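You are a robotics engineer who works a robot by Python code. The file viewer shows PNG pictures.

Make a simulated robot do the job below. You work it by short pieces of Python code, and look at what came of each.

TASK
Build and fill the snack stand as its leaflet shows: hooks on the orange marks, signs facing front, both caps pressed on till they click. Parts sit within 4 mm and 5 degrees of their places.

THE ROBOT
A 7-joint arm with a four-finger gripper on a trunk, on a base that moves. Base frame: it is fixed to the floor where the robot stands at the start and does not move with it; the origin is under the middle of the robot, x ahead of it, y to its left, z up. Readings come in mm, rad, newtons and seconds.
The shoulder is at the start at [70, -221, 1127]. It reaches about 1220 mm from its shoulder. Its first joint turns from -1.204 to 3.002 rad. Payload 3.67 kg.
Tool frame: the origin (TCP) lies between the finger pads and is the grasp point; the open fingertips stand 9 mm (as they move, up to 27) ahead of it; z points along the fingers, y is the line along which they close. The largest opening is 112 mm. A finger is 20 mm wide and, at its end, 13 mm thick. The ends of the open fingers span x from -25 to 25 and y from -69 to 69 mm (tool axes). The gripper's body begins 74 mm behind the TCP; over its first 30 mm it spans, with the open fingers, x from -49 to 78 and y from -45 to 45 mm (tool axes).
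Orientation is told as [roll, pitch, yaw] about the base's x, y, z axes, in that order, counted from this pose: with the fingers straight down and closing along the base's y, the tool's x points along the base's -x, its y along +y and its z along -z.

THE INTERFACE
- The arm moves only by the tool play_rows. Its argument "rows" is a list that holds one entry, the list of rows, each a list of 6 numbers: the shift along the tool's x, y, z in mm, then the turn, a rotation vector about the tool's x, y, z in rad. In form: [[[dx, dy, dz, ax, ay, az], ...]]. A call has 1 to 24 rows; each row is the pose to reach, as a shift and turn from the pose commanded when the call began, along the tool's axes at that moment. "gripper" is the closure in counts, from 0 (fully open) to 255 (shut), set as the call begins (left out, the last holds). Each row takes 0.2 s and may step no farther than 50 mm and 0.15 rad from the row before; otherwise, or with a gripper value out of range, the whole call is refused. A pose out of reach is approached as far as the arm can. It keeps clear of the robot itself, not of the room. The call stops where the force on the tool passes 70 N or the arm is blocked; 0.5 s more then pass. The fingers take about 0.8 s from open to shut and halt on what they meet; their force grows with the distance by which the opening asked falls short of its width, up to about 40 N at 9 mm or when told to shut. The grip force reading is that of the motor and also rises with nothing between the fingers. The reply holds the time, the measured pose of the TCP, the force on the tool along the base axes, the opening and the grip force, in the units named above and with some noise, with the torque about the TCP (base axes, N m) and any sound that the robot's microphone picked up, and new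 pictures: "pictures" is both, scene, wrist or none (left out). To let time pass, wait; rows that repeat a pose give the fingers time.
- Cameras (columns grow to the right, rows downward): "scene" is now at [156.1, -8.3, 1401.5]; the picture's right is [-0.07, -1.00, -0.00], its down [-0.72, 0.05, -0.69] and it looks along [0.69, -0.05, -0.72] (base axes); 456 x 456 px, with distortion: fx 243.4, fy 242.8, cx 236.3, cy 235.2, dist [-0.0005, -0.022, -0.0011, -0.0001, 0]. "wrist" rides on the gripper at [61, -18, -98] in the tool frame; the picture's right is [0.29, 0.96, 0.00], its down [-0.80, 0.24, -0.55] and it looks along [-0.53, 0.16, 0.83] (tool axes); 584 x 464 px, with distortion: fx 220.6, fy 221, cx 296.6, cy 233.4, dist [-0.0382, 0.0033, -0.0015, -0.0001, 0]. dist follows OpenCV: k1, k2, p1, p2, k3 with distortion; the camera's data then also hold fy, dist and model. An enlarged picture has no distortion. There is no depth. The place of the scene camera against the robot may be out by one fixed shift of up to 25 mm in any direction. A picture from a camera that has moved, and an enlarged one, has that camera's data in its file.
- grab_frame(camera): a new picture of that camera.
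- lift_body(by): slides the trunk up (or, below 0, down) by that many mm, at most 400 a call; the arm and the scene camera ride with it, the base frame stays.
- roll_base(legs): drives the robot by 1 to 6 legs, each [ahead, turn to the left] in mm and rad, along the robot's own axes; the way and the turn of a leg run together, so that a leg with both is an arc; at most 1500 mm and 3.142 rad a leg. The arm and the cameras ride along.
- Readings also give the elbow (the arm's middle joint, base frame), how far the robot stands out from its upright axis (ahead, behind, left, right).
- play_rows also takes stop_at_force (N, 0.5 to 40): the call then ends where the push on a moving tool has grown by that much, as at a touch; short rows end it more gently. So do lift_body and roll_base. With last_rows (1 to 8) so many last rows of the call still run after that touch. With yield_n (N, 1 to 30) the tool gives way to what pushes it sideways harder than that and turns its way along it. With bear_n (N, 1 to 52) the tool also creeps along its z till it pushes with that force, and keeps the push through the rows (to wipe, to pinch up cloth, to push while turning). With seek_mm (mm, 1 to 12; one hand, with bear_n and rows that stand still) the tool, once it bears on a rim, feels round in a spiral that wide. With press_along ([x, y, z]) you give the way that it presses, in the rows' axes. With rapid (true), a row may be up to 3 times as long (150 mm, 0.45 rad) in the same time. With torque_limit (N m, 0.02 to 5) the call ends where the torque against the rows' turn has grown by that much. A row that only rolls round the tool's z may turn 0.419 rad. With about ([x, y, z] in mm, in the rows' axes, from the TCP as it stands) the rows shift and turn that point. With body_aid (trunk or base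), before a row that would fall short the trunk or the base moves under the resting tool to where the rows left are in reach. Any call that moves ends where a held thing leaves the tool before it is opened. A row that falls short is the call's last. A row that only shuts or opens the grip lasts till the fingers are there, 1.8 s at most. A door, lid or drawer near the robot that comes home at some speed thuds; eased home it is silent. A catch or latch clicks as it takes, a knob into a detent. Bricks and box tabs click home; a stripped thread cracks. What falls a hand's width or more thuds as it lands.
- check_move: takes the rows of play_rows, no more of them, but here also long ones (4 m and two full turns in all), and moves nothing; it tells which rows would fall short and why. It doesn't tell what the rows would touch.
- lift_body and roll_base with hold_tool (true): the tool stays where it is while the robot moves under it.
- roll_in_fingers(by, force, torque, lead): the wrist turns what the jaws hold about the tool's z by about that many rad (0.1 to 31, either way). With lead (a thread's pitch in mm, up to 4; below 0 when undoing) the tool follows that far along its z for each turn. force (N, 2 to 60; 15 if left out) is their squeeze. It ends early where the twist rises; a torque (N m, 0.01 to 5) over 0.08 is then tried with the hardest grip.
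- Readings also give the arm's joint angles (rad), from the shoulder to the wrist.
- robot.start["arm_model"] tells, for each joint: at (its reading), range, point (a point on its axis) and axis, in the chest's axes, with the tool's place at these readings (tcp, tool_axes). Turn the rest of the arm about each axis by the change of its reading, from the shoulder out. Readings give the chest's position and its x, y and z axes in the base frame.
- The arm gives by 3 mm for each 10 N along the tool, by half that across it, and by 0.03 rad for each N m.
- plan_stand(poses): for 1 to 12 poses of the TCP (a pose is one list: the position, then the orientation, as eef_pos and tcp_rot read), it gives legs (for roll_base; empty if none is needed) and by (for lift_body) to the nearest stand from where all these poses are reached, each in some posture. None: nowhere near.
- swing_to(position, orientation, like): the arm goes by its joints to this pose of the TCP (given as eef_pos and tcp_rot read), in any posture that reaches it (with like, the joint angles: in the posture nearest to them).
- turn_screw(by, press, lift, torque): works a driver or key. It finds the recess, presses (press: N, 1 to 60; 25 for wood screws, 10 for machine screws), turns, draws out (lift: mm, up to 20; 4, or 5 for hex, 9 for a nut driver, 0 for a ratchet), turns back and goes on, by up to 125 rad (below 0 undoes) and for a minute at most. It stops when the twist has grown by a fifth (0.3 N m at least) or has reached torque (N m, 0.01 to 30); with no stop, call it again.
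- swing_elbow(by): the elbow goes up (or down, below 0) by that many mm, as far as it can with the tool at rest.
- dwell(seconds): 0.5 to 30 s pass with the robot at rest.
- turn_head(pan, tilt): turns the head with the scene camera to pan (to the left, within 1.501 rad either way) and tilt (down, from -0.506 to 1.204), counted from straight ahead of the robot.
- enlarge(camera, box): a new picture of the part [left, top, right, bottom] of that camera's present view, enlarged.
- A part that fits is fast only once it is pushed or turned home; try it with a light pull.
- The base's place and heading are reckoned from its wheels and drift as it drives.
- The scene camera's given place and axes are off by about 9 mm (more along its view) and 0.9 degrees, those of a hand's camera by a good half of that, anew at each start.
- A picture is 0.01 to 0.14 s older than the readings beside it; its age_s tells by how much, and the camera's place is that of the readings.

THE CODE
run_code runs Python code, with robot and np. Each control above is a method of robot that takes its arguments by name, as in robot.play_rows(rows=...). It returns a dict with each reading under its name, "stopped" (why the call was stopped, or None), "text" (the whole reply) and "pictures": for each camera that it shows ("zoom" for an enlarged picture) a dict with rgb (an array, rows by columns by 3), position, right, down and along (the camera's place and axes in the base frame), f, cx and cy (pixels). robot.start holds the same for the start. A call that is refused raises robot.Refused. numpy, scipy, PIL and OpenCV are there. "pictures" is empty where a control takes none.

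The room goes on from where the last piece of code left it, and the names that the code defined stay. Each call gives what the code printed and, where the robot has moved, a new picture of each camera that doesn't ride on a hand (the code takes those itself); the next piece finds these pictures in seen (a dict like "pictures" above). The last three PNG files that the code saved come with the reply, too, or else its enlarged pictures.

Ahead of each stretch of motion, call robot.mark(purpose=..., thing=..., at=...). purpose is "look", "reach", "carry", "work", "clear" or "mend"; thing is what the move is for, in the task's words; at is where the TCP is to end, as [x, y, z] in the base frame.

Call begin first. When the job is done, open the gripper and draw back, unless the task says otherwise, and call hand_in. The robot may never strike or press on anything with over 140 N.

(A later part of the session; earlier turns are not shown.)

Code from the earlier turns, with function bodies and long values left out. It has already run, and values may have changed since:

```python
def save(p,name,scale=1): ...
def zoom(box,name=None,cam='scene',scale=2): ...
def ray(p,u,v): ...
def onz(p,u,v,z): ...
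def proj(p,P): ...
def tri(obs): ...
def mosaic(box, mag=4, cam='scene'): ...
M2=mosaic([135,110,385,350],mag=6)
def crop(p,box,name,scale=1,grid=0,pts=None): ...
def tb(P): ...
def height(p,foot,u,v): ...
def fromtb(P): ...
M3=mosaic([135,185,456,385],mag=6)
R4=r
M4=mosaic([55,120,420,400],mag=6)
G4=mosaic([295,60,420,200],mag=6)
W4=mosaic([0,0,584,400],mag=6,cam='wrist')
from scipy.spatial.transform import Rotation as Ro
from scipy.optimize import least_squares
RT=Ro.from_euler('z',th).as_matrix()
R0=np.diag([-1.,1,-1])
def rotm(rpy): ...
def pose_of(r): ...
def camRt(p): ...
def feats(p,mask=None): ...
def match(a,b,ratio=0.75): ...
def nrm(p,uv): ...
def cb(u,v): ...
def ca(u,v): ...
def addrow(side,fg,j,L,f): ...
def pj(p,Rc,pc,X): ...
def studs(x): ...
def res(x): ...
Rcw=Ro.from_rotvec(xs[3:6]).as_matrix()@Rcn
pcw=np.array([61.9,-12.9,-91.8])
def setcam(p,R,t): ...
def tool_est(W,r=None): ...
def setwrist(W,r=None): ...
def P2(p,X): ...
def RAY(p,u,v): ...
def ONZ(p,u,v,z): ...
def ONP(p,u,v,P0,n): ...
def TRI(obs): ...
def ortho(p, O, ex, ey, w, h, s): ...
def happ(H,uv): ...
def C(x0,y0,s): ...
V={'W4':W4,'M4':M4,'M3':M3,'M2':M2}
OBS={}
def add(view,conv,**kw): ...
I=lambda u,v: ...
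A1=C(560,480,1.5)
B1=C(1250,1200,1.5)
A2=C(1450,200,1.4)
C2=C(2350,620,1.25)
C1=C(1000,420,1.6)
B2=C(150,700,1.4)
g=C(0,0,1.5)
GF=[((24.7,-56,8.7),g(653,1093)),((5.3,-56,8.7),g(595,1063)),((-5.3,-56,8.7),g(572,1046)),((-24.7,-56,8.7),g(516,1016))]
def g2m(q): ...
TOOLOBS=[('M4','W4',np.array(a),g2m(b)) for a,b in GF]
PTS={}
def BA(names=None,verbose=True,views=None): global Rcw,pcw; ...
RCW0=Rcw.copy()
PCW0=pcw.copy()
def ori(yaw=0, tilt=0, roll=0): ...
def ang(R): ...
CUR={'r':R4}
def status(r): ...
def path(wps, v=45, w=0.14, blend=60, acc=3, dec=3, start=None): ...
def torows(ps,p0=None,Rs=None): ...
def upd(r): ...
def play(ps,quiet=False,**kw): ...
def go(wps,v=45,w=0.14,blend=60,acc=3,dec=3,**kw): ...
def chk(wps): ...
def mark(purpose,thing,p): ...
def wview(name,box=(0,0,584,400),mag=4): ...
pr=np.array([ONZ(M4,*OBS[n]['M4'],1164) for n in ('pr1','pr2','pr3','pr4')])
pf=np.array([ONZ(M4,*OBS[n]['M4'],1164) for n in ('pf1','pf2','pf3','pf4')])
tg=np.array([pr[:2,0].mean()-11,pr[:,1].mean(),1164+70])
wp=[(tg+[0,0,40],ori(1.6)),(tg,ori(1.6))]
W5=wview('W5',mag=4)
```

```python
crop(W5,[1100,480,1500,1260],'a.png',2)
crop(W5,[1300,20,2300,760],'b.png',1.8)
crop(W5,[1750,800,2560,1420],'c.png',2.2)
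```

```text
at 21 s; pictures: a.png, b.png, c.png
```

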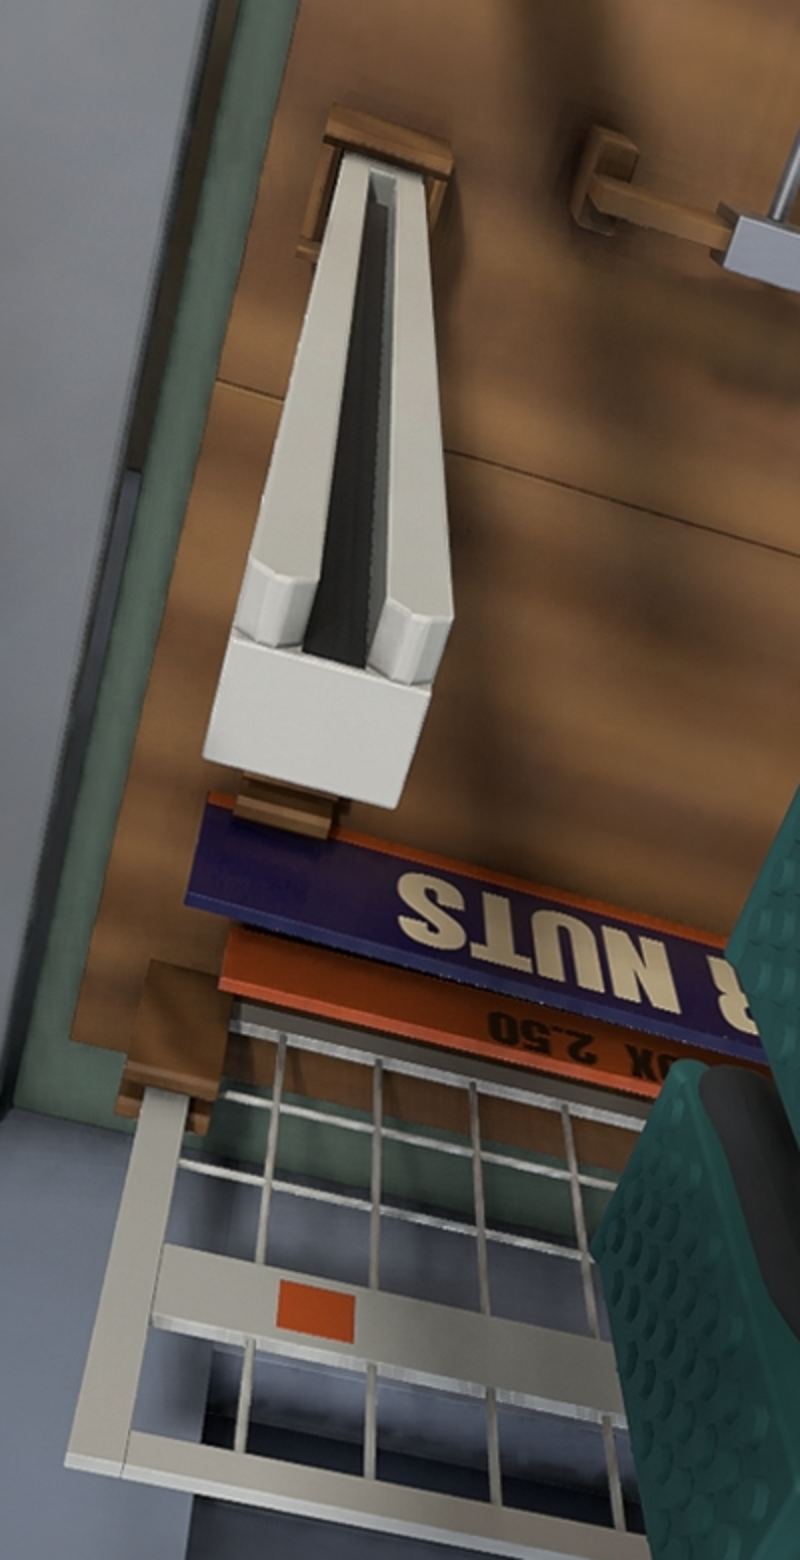

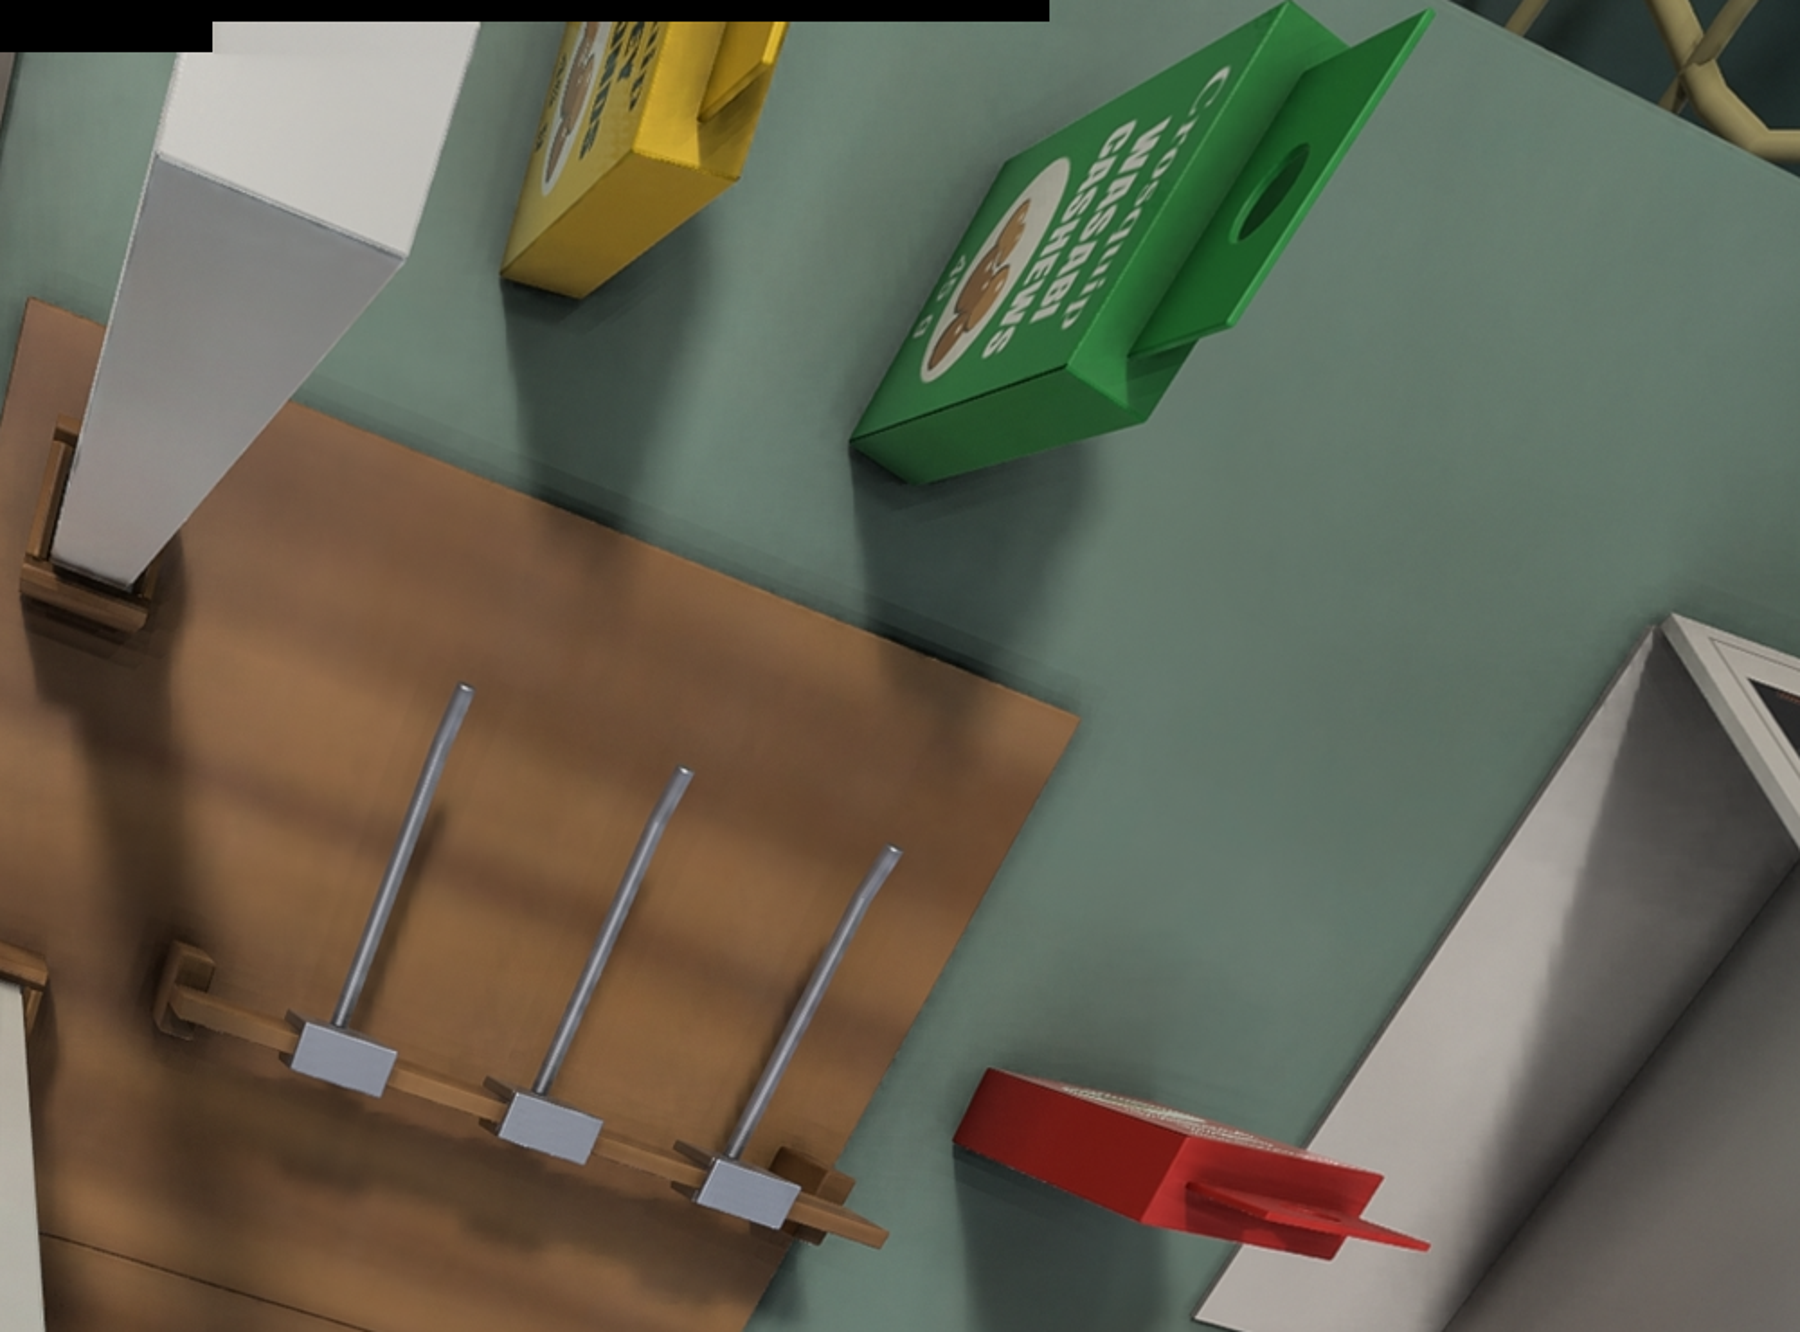

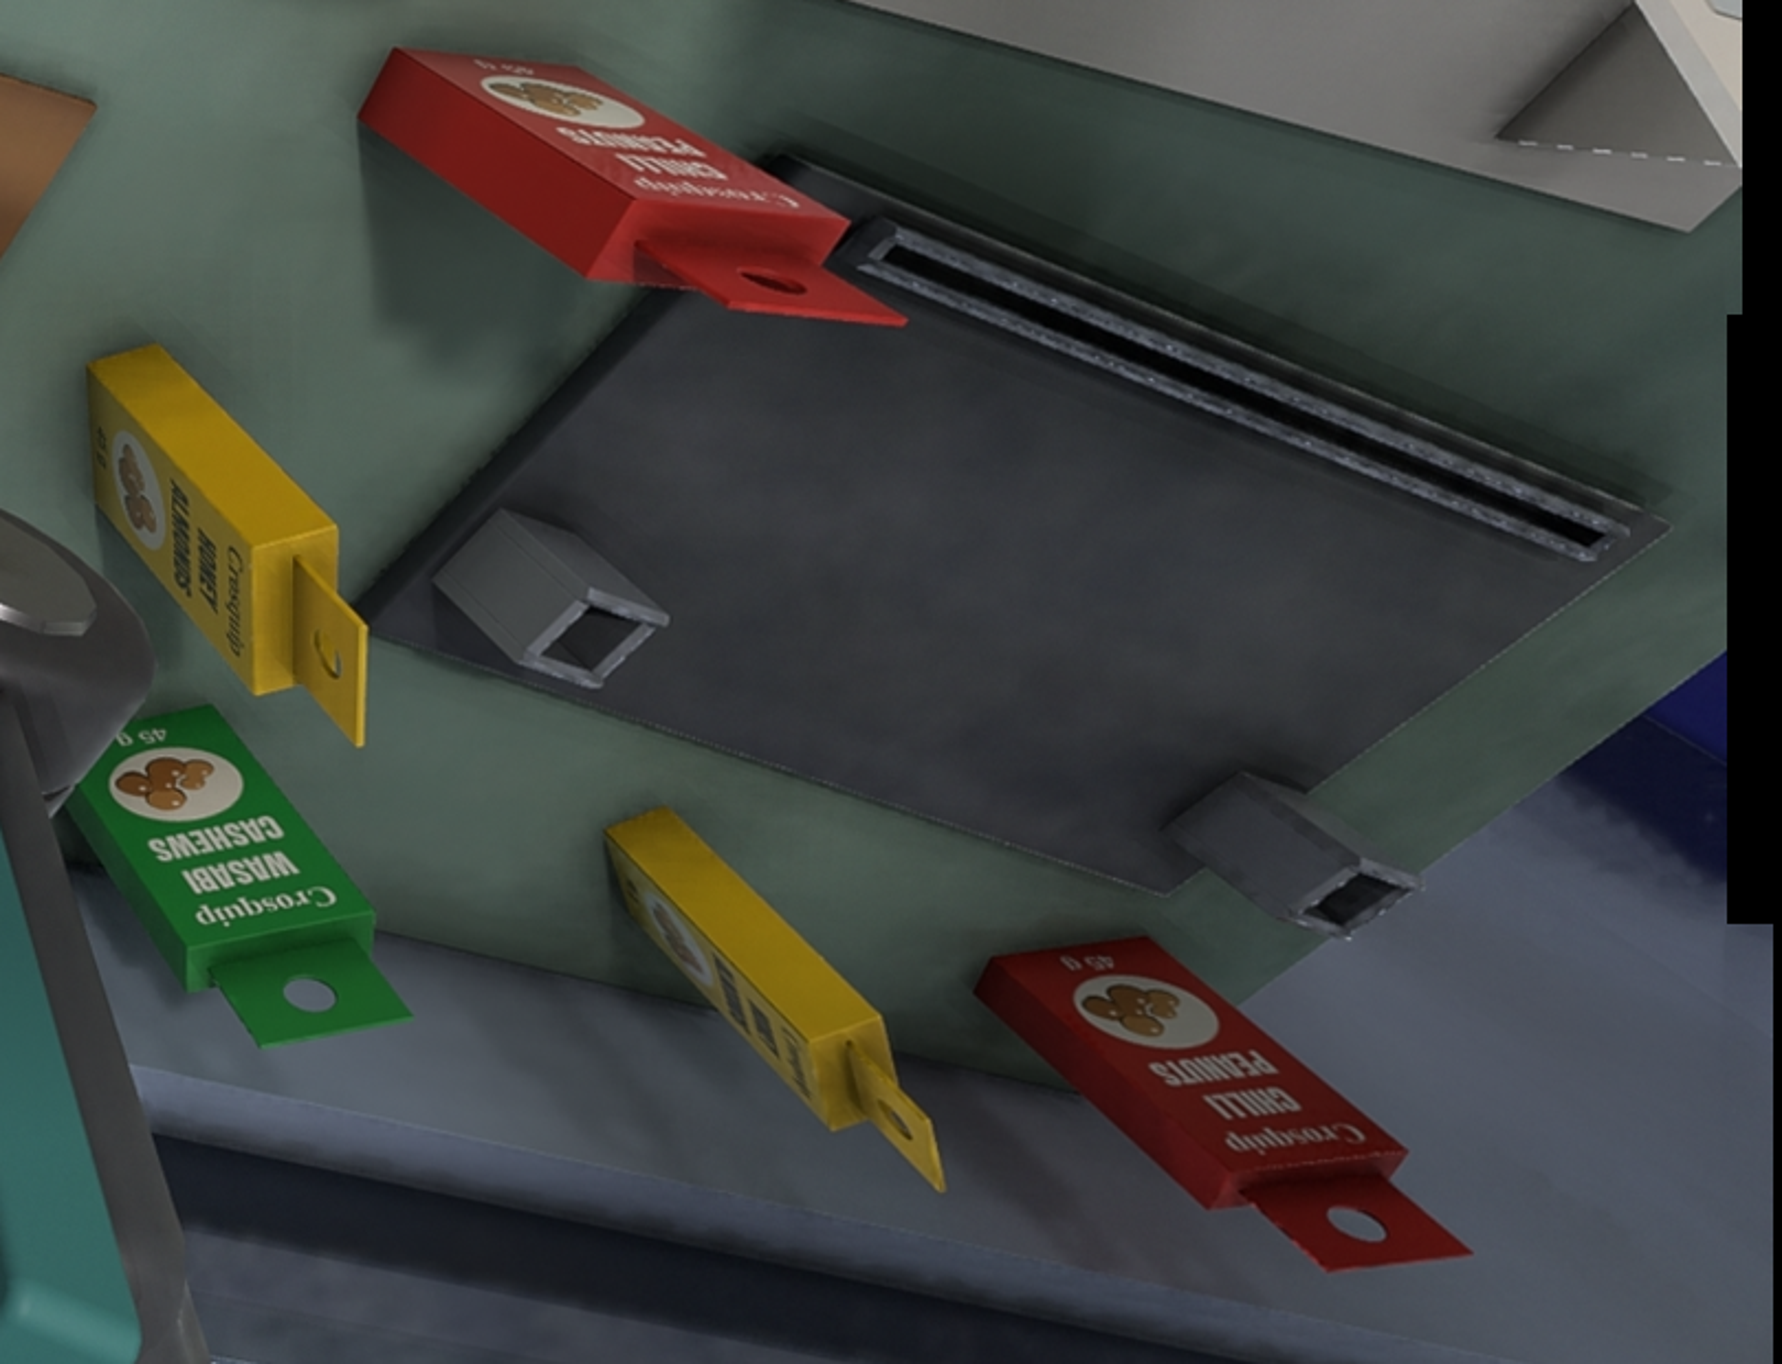

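```python
add('W5',C(1100,480,2),pr1=(398,808),pr2=(203,755),pr3=(431,686),pr4=(233,636),mkR=(316,1311),panTR=(66,1456),hdTR=(187,900),stTR=(220,980))
add('W5',C(1300,20,1.8),pf1=(405,259),pf2=(157,154),bdFR=(29,298),bdFL=(1080,718),hkR=(465,689),hkM=(684,772),hkL=(893,850),g3f=(1429,11),g3r=(1228,325),y3r=(768,62),y3br=(581,297),r2R=(1268,1214),r2L=(1429,1247),leafBR=(1673,614),
   hLa=(716,1157),hLb=(800,1186),hLc=(779,1228),hLd=(696,1200),hMa=(517,1092),hMb=(602,1121),hMc=(584,1164),hMd=(499,1135),hRa=(307,1020),hRb=(397,1051),hRc=(380,1096),hRd=(291,1066))
add('W4',A2,hLa=(481,1183),hLb=(563,1201),hLc=(556,1242),hLd=(475,1223),hMa=(283,1131),hMb=(368,1151),hMc=(362,1192),hMd=(279,1172),hRa=(81,1079),hRb=(168,1099),hRc=(164,1141),hRd=(77,1118))
add('M4',C1,hLa=(783,787),hLb=(732,808),hLc=(720,791),hLd=(770,771),hMa=(896,741),hMb=(847,761),hMc=(833,744),hMd=(882,725),hRa=(1005,695),hRb=(959,714),hRc=(944,698),hRd=(990,679))
add('W5',C(1750,800,2.2),r3R=(729,307),r3L=(906,322),y2f=(364,626),y2r=(361,744),g1R=(262,1047),g1L=(412,1018),y1R=(929,1119),y1L=(941,1190),r1R=(1329,1270),r1L=(1472,1253),y1b=(665,807),y2b=(157,345),r1b=(1147,937),sockR=(595,638),sockL=(1357,900),baseFL=(1672,525),baseBL=(1166,895),baseBR=(373,634))
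add('W4',B1,r3R=(1534,223),r3L=(1680,230),sockR=(1696,516),baseBR=(1573,517),y2b=(1329,279))
add('M4',B2,sockR=(1051,305),sockL=(344,524));add('M3',I,sockR=(778,420),sockL=(306,437));add('M2',I,sockR=(624,598),sockL=(308,800))
for n,k in (('y2f','M3'),('g2f','M3'),('g2r','M3'),('g2f','M2'),('g3f','M2')): OBS[n].pop(k)
BA()
for n,x in PTS.items(): print(n,x.round(1))
```

```text
mount [-1.047  0.22  -0.279 -0.292 -0.205  1.145]
W4 [-0.3 -0.1  0.   0.2 -0.2 -0.5] rms 0.79 []
M4 [-10.6  -4.1 -14.2   4.3  -3.6   6.9] rms 1.02 []
M3 [ -8.1  -3.2 -14.7   4.6  -2.2   5.2] rms 1.41 [('y3bf', np.float64(2.6)), ('r2L', np.float64(2.8)), ('r1L', np.float64(3.5)), ('y2b', np.float64(2.9))]
M2 [-42.2  11.7  -9.9   2.7   0.4  25.6] rms 1.78 [('r1L', np.float64(4.1)), ('r1b', np.float64(4.1)), ('sockR', np.float64(4.8)), ('sockL', np.float64(3.3))]
W5 [ 0.3  0.1 -0.  -0.3  0.5 -0.2] rms 0.81 []
leafTR [ 487.8 -960.8 1064.4]
leafTL [ 457.6 -541.3 1066.9]
leafBR [ 338.  -970.   805.2]
leafBL [ 308.1 -550.5  806.2]
faBR [ 348.4 -955.8  825.4]
faTR [ 370.1 -954.5  862.8]
faTL [ 363.8 -864.1  864.5]
faBL [ 342.  -864.9  824.5]
g2f [ 346.7 -434.   933.2]
g2r [ 382.4 -458.2  933.2]
tabFL [ 245.2 -361.1  799.4]
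baseFL [ 577.6 -447.6  813.1]
mkR [  819.4 -1304.7   952.3]
mkM [  816.  -1202.2   953.6]
mkL [  813.2 -1100.1   953.8]
panTL [  813.5 -1040.7  1023.5]
hdTL [  744.2 -1045.2   872.6]
hdTR [  747.4 -1367.7   871.2]
stTL [  784.5 -1047.8   837.5]
stTR [  793.5 -1348.9   834. ]
y2f [ 686.9 -954.2  931.9]
y2r [ 721.  -927.5  931.4]
g1R [ 831.7 -873.5  930.9]
g1L [ 807.5 -838.3  931.6]
panTR [  822.3 -1363.8  1022.2]
pf1 [  461.2 -1363.   1163.4]
pf2 [  461.7 -1382.7  1163.5]
pf3 [  448.4 -1362.6  1164.6]
pf4 [  449.1 -1382.7  1163.8]
bdFR [  413.2 -1402.6   801.9]
hkR [  455.2 -1276.7   852. ]
hkM [  453.7 -1216.6   852.1]
hkL [  451.9 -1156.6   852.3]
bdFL [  405.  -1102.9   802.6]
y3f [  322.9 -1290.6   930.4]
y3r [  365.8 -1285.6   930.2]
g3f [  325.5 -1181.1   930.2]
g3r [  368.7 -1185.3   930.2]
y3bf [  315.6 -1279.9   801.9]
y3br [  370.7 -1274.1   799.1]
r2R [  496.6 -1062.1   931. ]
r2L [  491.  -1018.9   931.3]
r1L [ 795.1 -419.6  934.1]
r1R [ 815.4 -455.9  931.8]
y1L [ 823.  -616.5  932.1]
y1R [ 796.2 -651.   932.6]
y1b [ 785.2 -648.6  800.5]
r1b [ 783.6 -418.   801.5]
g1b [ 772.4 -833.8  827.6]
y2b [ 675.6 -949.9  801.3]
pr1 [  571.2 -1359.8  1164. ]
pr2 [  572.2 -1379.8  1162.9]
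pr3 [  558.3 -1360.6  1163.5]
pr4 [  559.6 -1380.1  1162.8]
hLa [  530.4 -1167.6   871.1]
hLb [  529.4 -1142.    871.3]
hLc [  540.9 -1141.5   872. ]
hLd [  541.7 -1167.    871.4]
hMa [  531.9 -1227.4   871.1]
hMb [  531.3 -1202.    870.4]
hMc [  542.6 -1201.5   871.3]
hMd [  543.2 -1226.9   871.3]
hRa [  533.6 -1287.3   870.6]
hRb [  532.7 -1261.9   870.5]
hRc [  544.2 -1261.5   870.9]
hRd [  544.7 -1287.2   871. ]
r3R [ 582.6 -936.9  931.4]
r3L [ 572.9 -895.1  932. ]
sockR [ 704.9 -802.1  857.1]
sockL [ 715.5 -473.6  859.9]
baseBR [ 742.1 -824.8  816. ]
at 21 s; pictures: none, as the robot has not moved
```

```python
c=C(1100,480,2)
q=np.array([ONZ(W5,*c(*u),1163.3) for u in [(398,808),(203,755),(431,686),(233,636)]]);print(q)
print('yaw',np.degrees(np.arctan2(q[1,0]-q[0,0],q[0,1]-q[1,1])),np.degrees(np.arctan2(q[3,0]-q[2,0],q[2,1]-q[3,1])))
print('front top',[ONZ(W5,*c(*u),1159) for u in [(251,558),(454,617),(320,577),(386,598)]])
print('bottom',[ONZ(W5,*c(*u),z) for u,z in [((344,153),850),((425,176),850),((372,170),860),((396,177),860)]])
print(TRI([(W4,*A1(1117,708)),(W5,*c(372,170))]))
```

```text
[[  571.563 -1359.67   1163.3  ]
 [  572.011 -1379.821  1163.3  ]
 [  558.293 -1360.563  1163.3  ]
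 [  559.331 -1380.094  1163.3  ]]
yaw 1.2753958229668874 3.0433495260238117
front top [array([  552.984, -1380.34 ,  1159.   ]), array([  552.511, -1360.055,  1159.   ]), array([  552.727, -1373.562,  1159.   ]), array([  552.743, -1366.915,  1159.   ])]
bottom [array([  552.007, -1379.591,   850.   ]), array([  550.731, -1359.512,   850.   ]), array([  552.278, -1372.331,   860.   ]), array([  551.948, -1366.478,   860.   ])]
(array([  552.566, -1372.233,   858.922]), [0.18, 0.18])
at 21 s; pictures: none, as the robot has not moved
```

```python
tg=np.array([562.2,-1370.0,1145]);Rg=ori(1.9)
mark('reach','post',tg)
r=go([(tg+[0,0,45],Rg,25),(tg,Rg)],v=30)
def grip(c,n=1,**kw):
    r=robot.play_rows(rows=[[[0,0,0,0,0,0]]*n],gripper=int(c),**kw);upd(r);status(r);return r
W6=wview(None,box=(150,60,440,300),mag=4)
box=[[552.2,-1380,1163.3],[572.2,-1380,1163.3],[572.2,-1360,1163.3],[552.2,-1360,1163.3],[552.2,-1380,850],[552.2,-1360,850]]
crop(W6,[0,0,W6['rgb'].shape[1],W6['rgb'].shape[0]],'a.png',1,pts=P2(W6,box))
```

```text
t=22.7 p [  562.1 -1369.2  1145.3] ypr [ 1.92 -0.4   0.17] F [-0.2  0.2 -1.1] T [-0.01  0.01 -0.03] w 59.6 gf 0.1 stop: None {"joints allow a turn about the tool's z of": [4.538, -2.967]}
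at 23 s; pictures: scene, a.png
```

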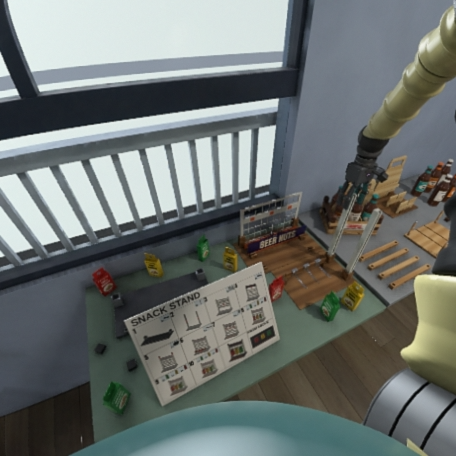

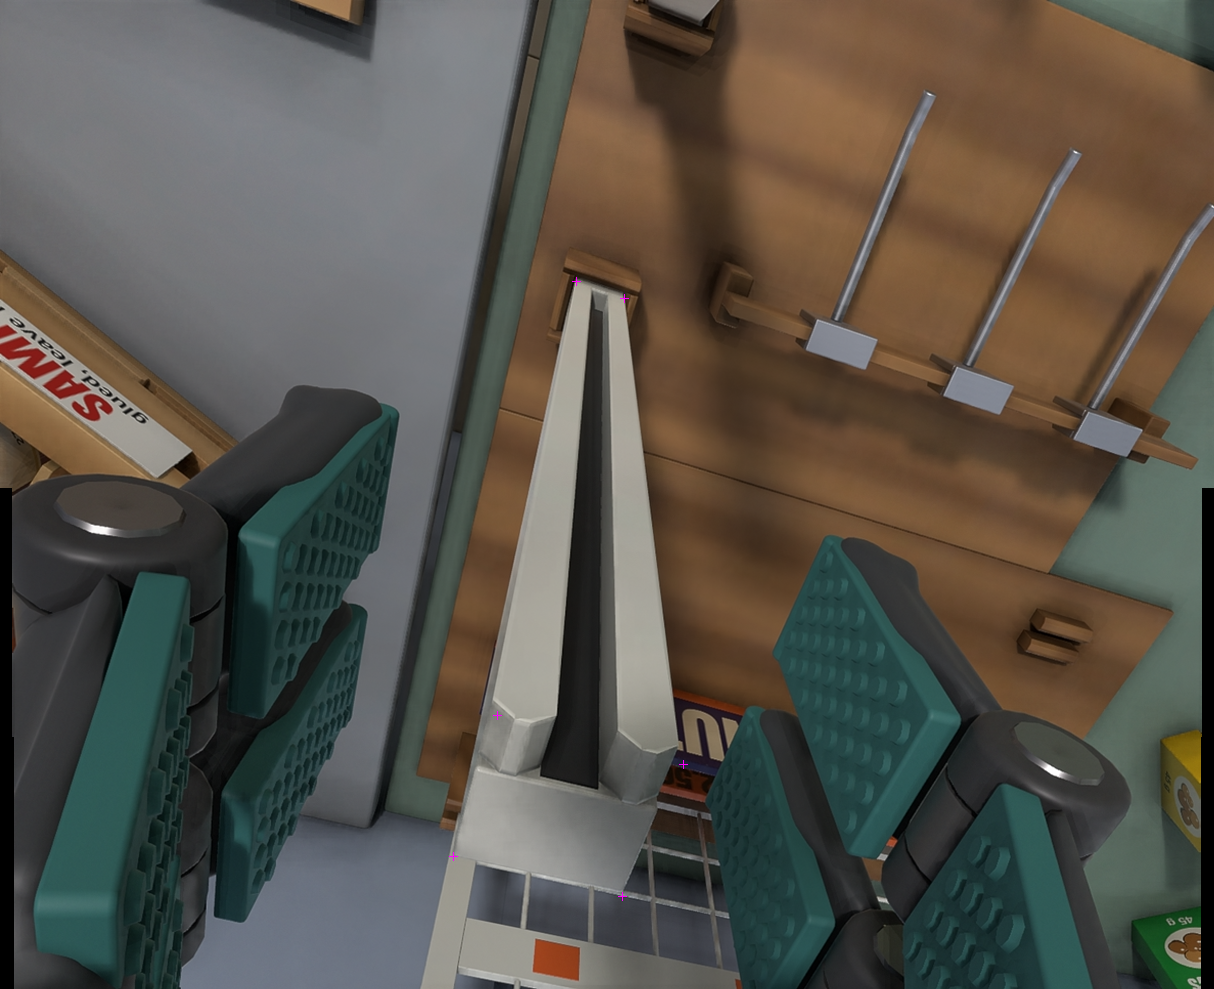

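```python
r=grip(255)
p0=CUR['p'].copy();print(p0)
SYAW=-1.85
sL=PTS['sockL'];sR=PTS['sockR']
hover=np.array([sL[0],sL[1],858+342+45])
wp=[(p0+[0,0,70],CUR['R'],15),(p0+[10,20,185],ori(6),70),(np.array([680,-800,1335]),ori(60),200),(hover+[0,0,70],ori(SYAW+90),60),(hover,ori(SYAW+90))]
chk(wp);print(len(path(wp,v=49)))
```

```text
t=23.7 p [  562.3 -1369.1  1145.8] ypr [ 1.86 -0.52 -0.  ] F [-1.1  0.1  0.2] T [ 0.   -0.04 -0.04] w 20.1 gf 39.5 stop: None {'mean force': [0.11, 0.03, 0.19], "joints allow a turn about the tool's z of": [4.538, -2.967]}
[  562.595 -1370.14   1145.481]
every row is in reach
25
at 24 s; pictures: scene
```

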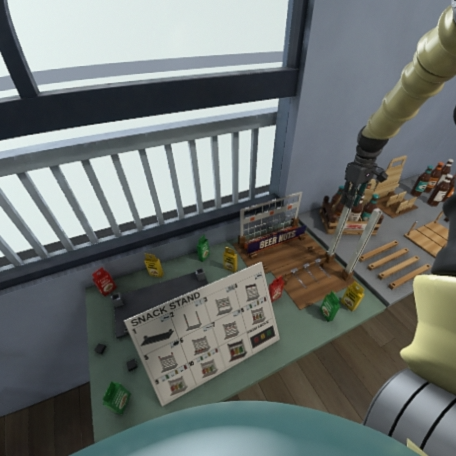

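```python
mark('carry','post',hover)
ps=path(wp,v=49.5,w=0.148,acc=3,dec=2);print(len(ps))
r=play(ps)
W7=wview('W7',mag=4)
crop(W7,[0,0,W7['rgb'].shape[1],W7['rgb'].shape[0]],'a.png',0.75,pts=P2(W7,list(PTS.values())))
W7z=wview(None,box=(235,70,332,147),mag=6);crop(W7z,[0,0,584,464],'b.png',2.5)
```

```text
24
t=29.7 p [ 712.5 -473.4 1244.3] ypr [88.49 -0.   -0.11] F [ 0.1 -0.2 -0.7] T [-0.01 -0.01 -0.04] w 20.1 gf 39.7 stop: None {"joints allow a turn about the tool's z of": [0.349, -2.618]}
at 30 s; pictures: scene, a.png, b.png
```

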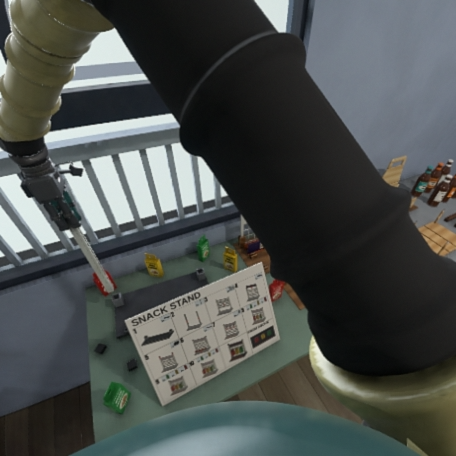

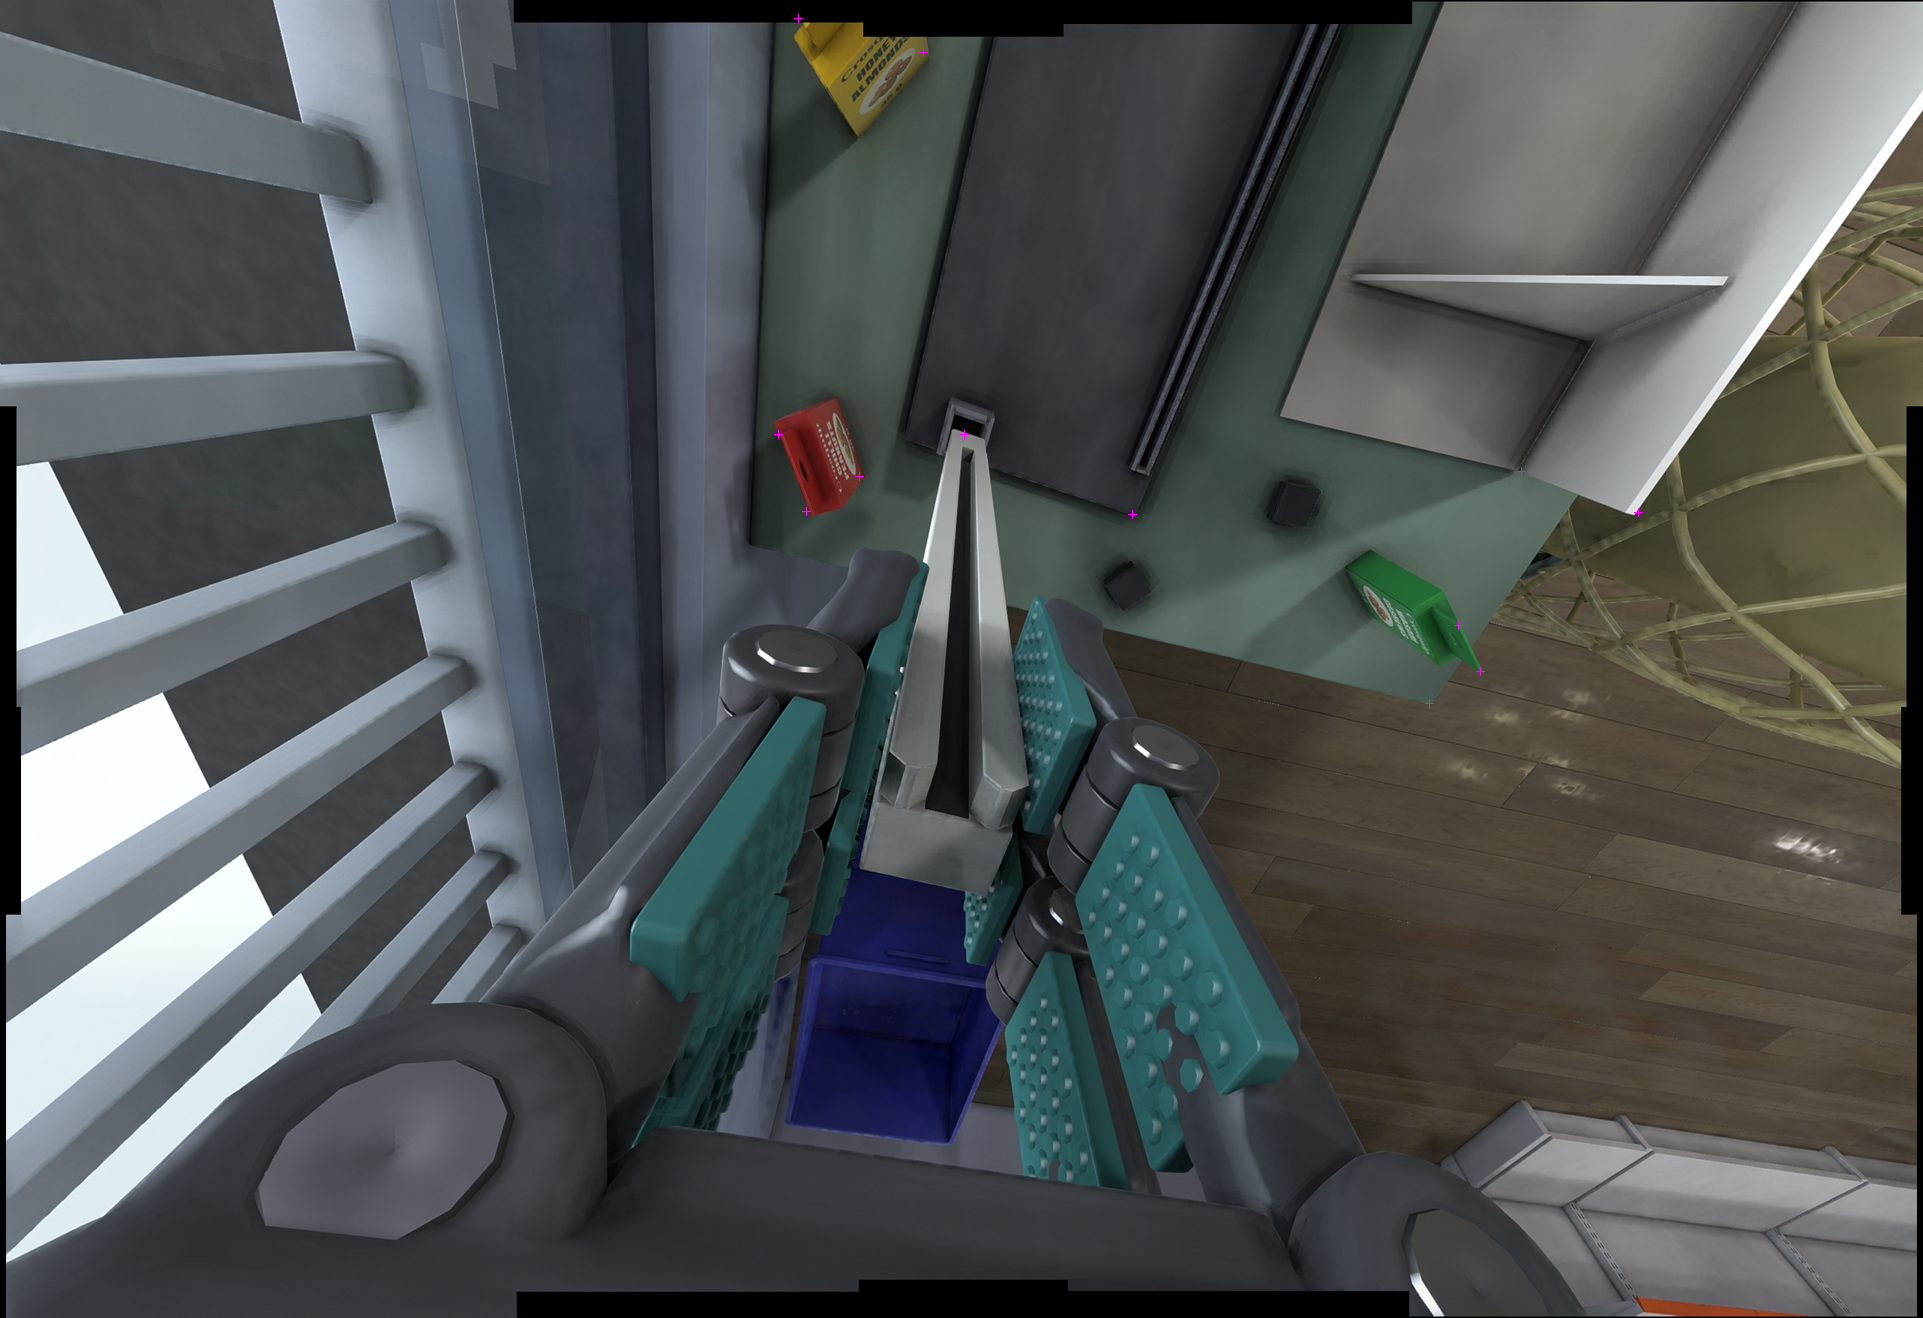

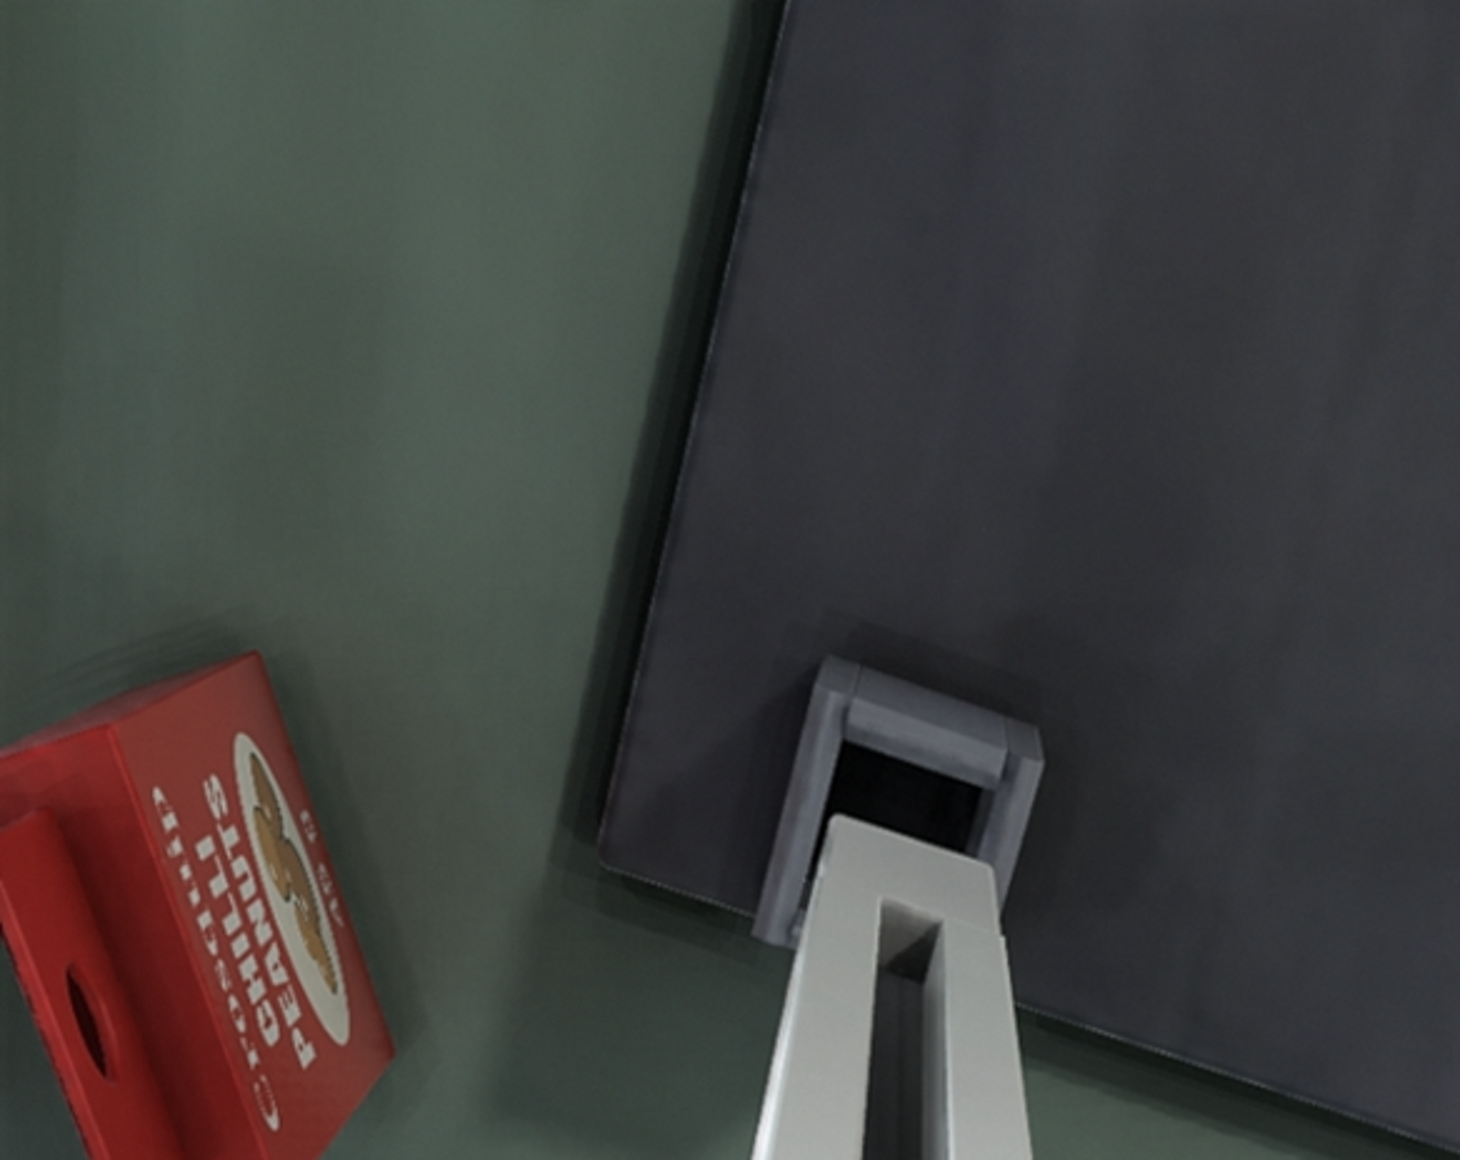

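```python
print(r['joint angles'],r['trunk travel left (down, up)'])
def sview(box,mag=6):
    S=mosaic(list(box),mag=mag); R,t=camRt(S); setcam(S,SDR@R,t+SDT); return S
SDR=M4['R']@M4['R0'].T;SDT=M4['t']-M4['t0']
S7=sview([70,240,146,316]);crop(S7,[0,0,456,456],'a.png',3,pts=P2(S7,[PTS['sockL'],PTS['r1L'],PTS['r1R']]))
c=C(0,0,2.5)
print([ONZ(W7z,*c(*u),858).round(1) for u in [(818,688),(1045,762),(755,936)]])
print([ONZ(W7z,*c(*u),855).round(1) for u in [(843,738),(997,785)]])
print([ONZ(W7z,*c(*u),904).round(1) for u in [(830,816),(994,868)]])
print([ONZ(W7z,*c(*u),958).round(1) for u in [(882,899),(945,918)]])
crop(W7,[1400,500,2250,980],'b.png',2.2)
crop(W7,[980,450,1400,750],'c.png',3)
```

```text
[2.33, -0.243, 0.489, 1.367, -0.243, -0.967, -0.906] [-835.0, 5.0]
[array([ 728.7, -487.7,  858. ]), array([ 698.5, -487.1,  858. ]), array([ 729.9, -457.4,  858. ])]
[array([ 724.3, -482.7,  855. ]), array([ 703.7, -482.6,  855. ])]
[array([ 723.8, -479.6,  904. ]), array([ 703.7, -479.2,  904. ])]
[array([ 716.8, -480.2,  958. ]), array([ 710. , -480.1,  958. ])]
at 30 s; pictures: a.png, b.png, c.png
```

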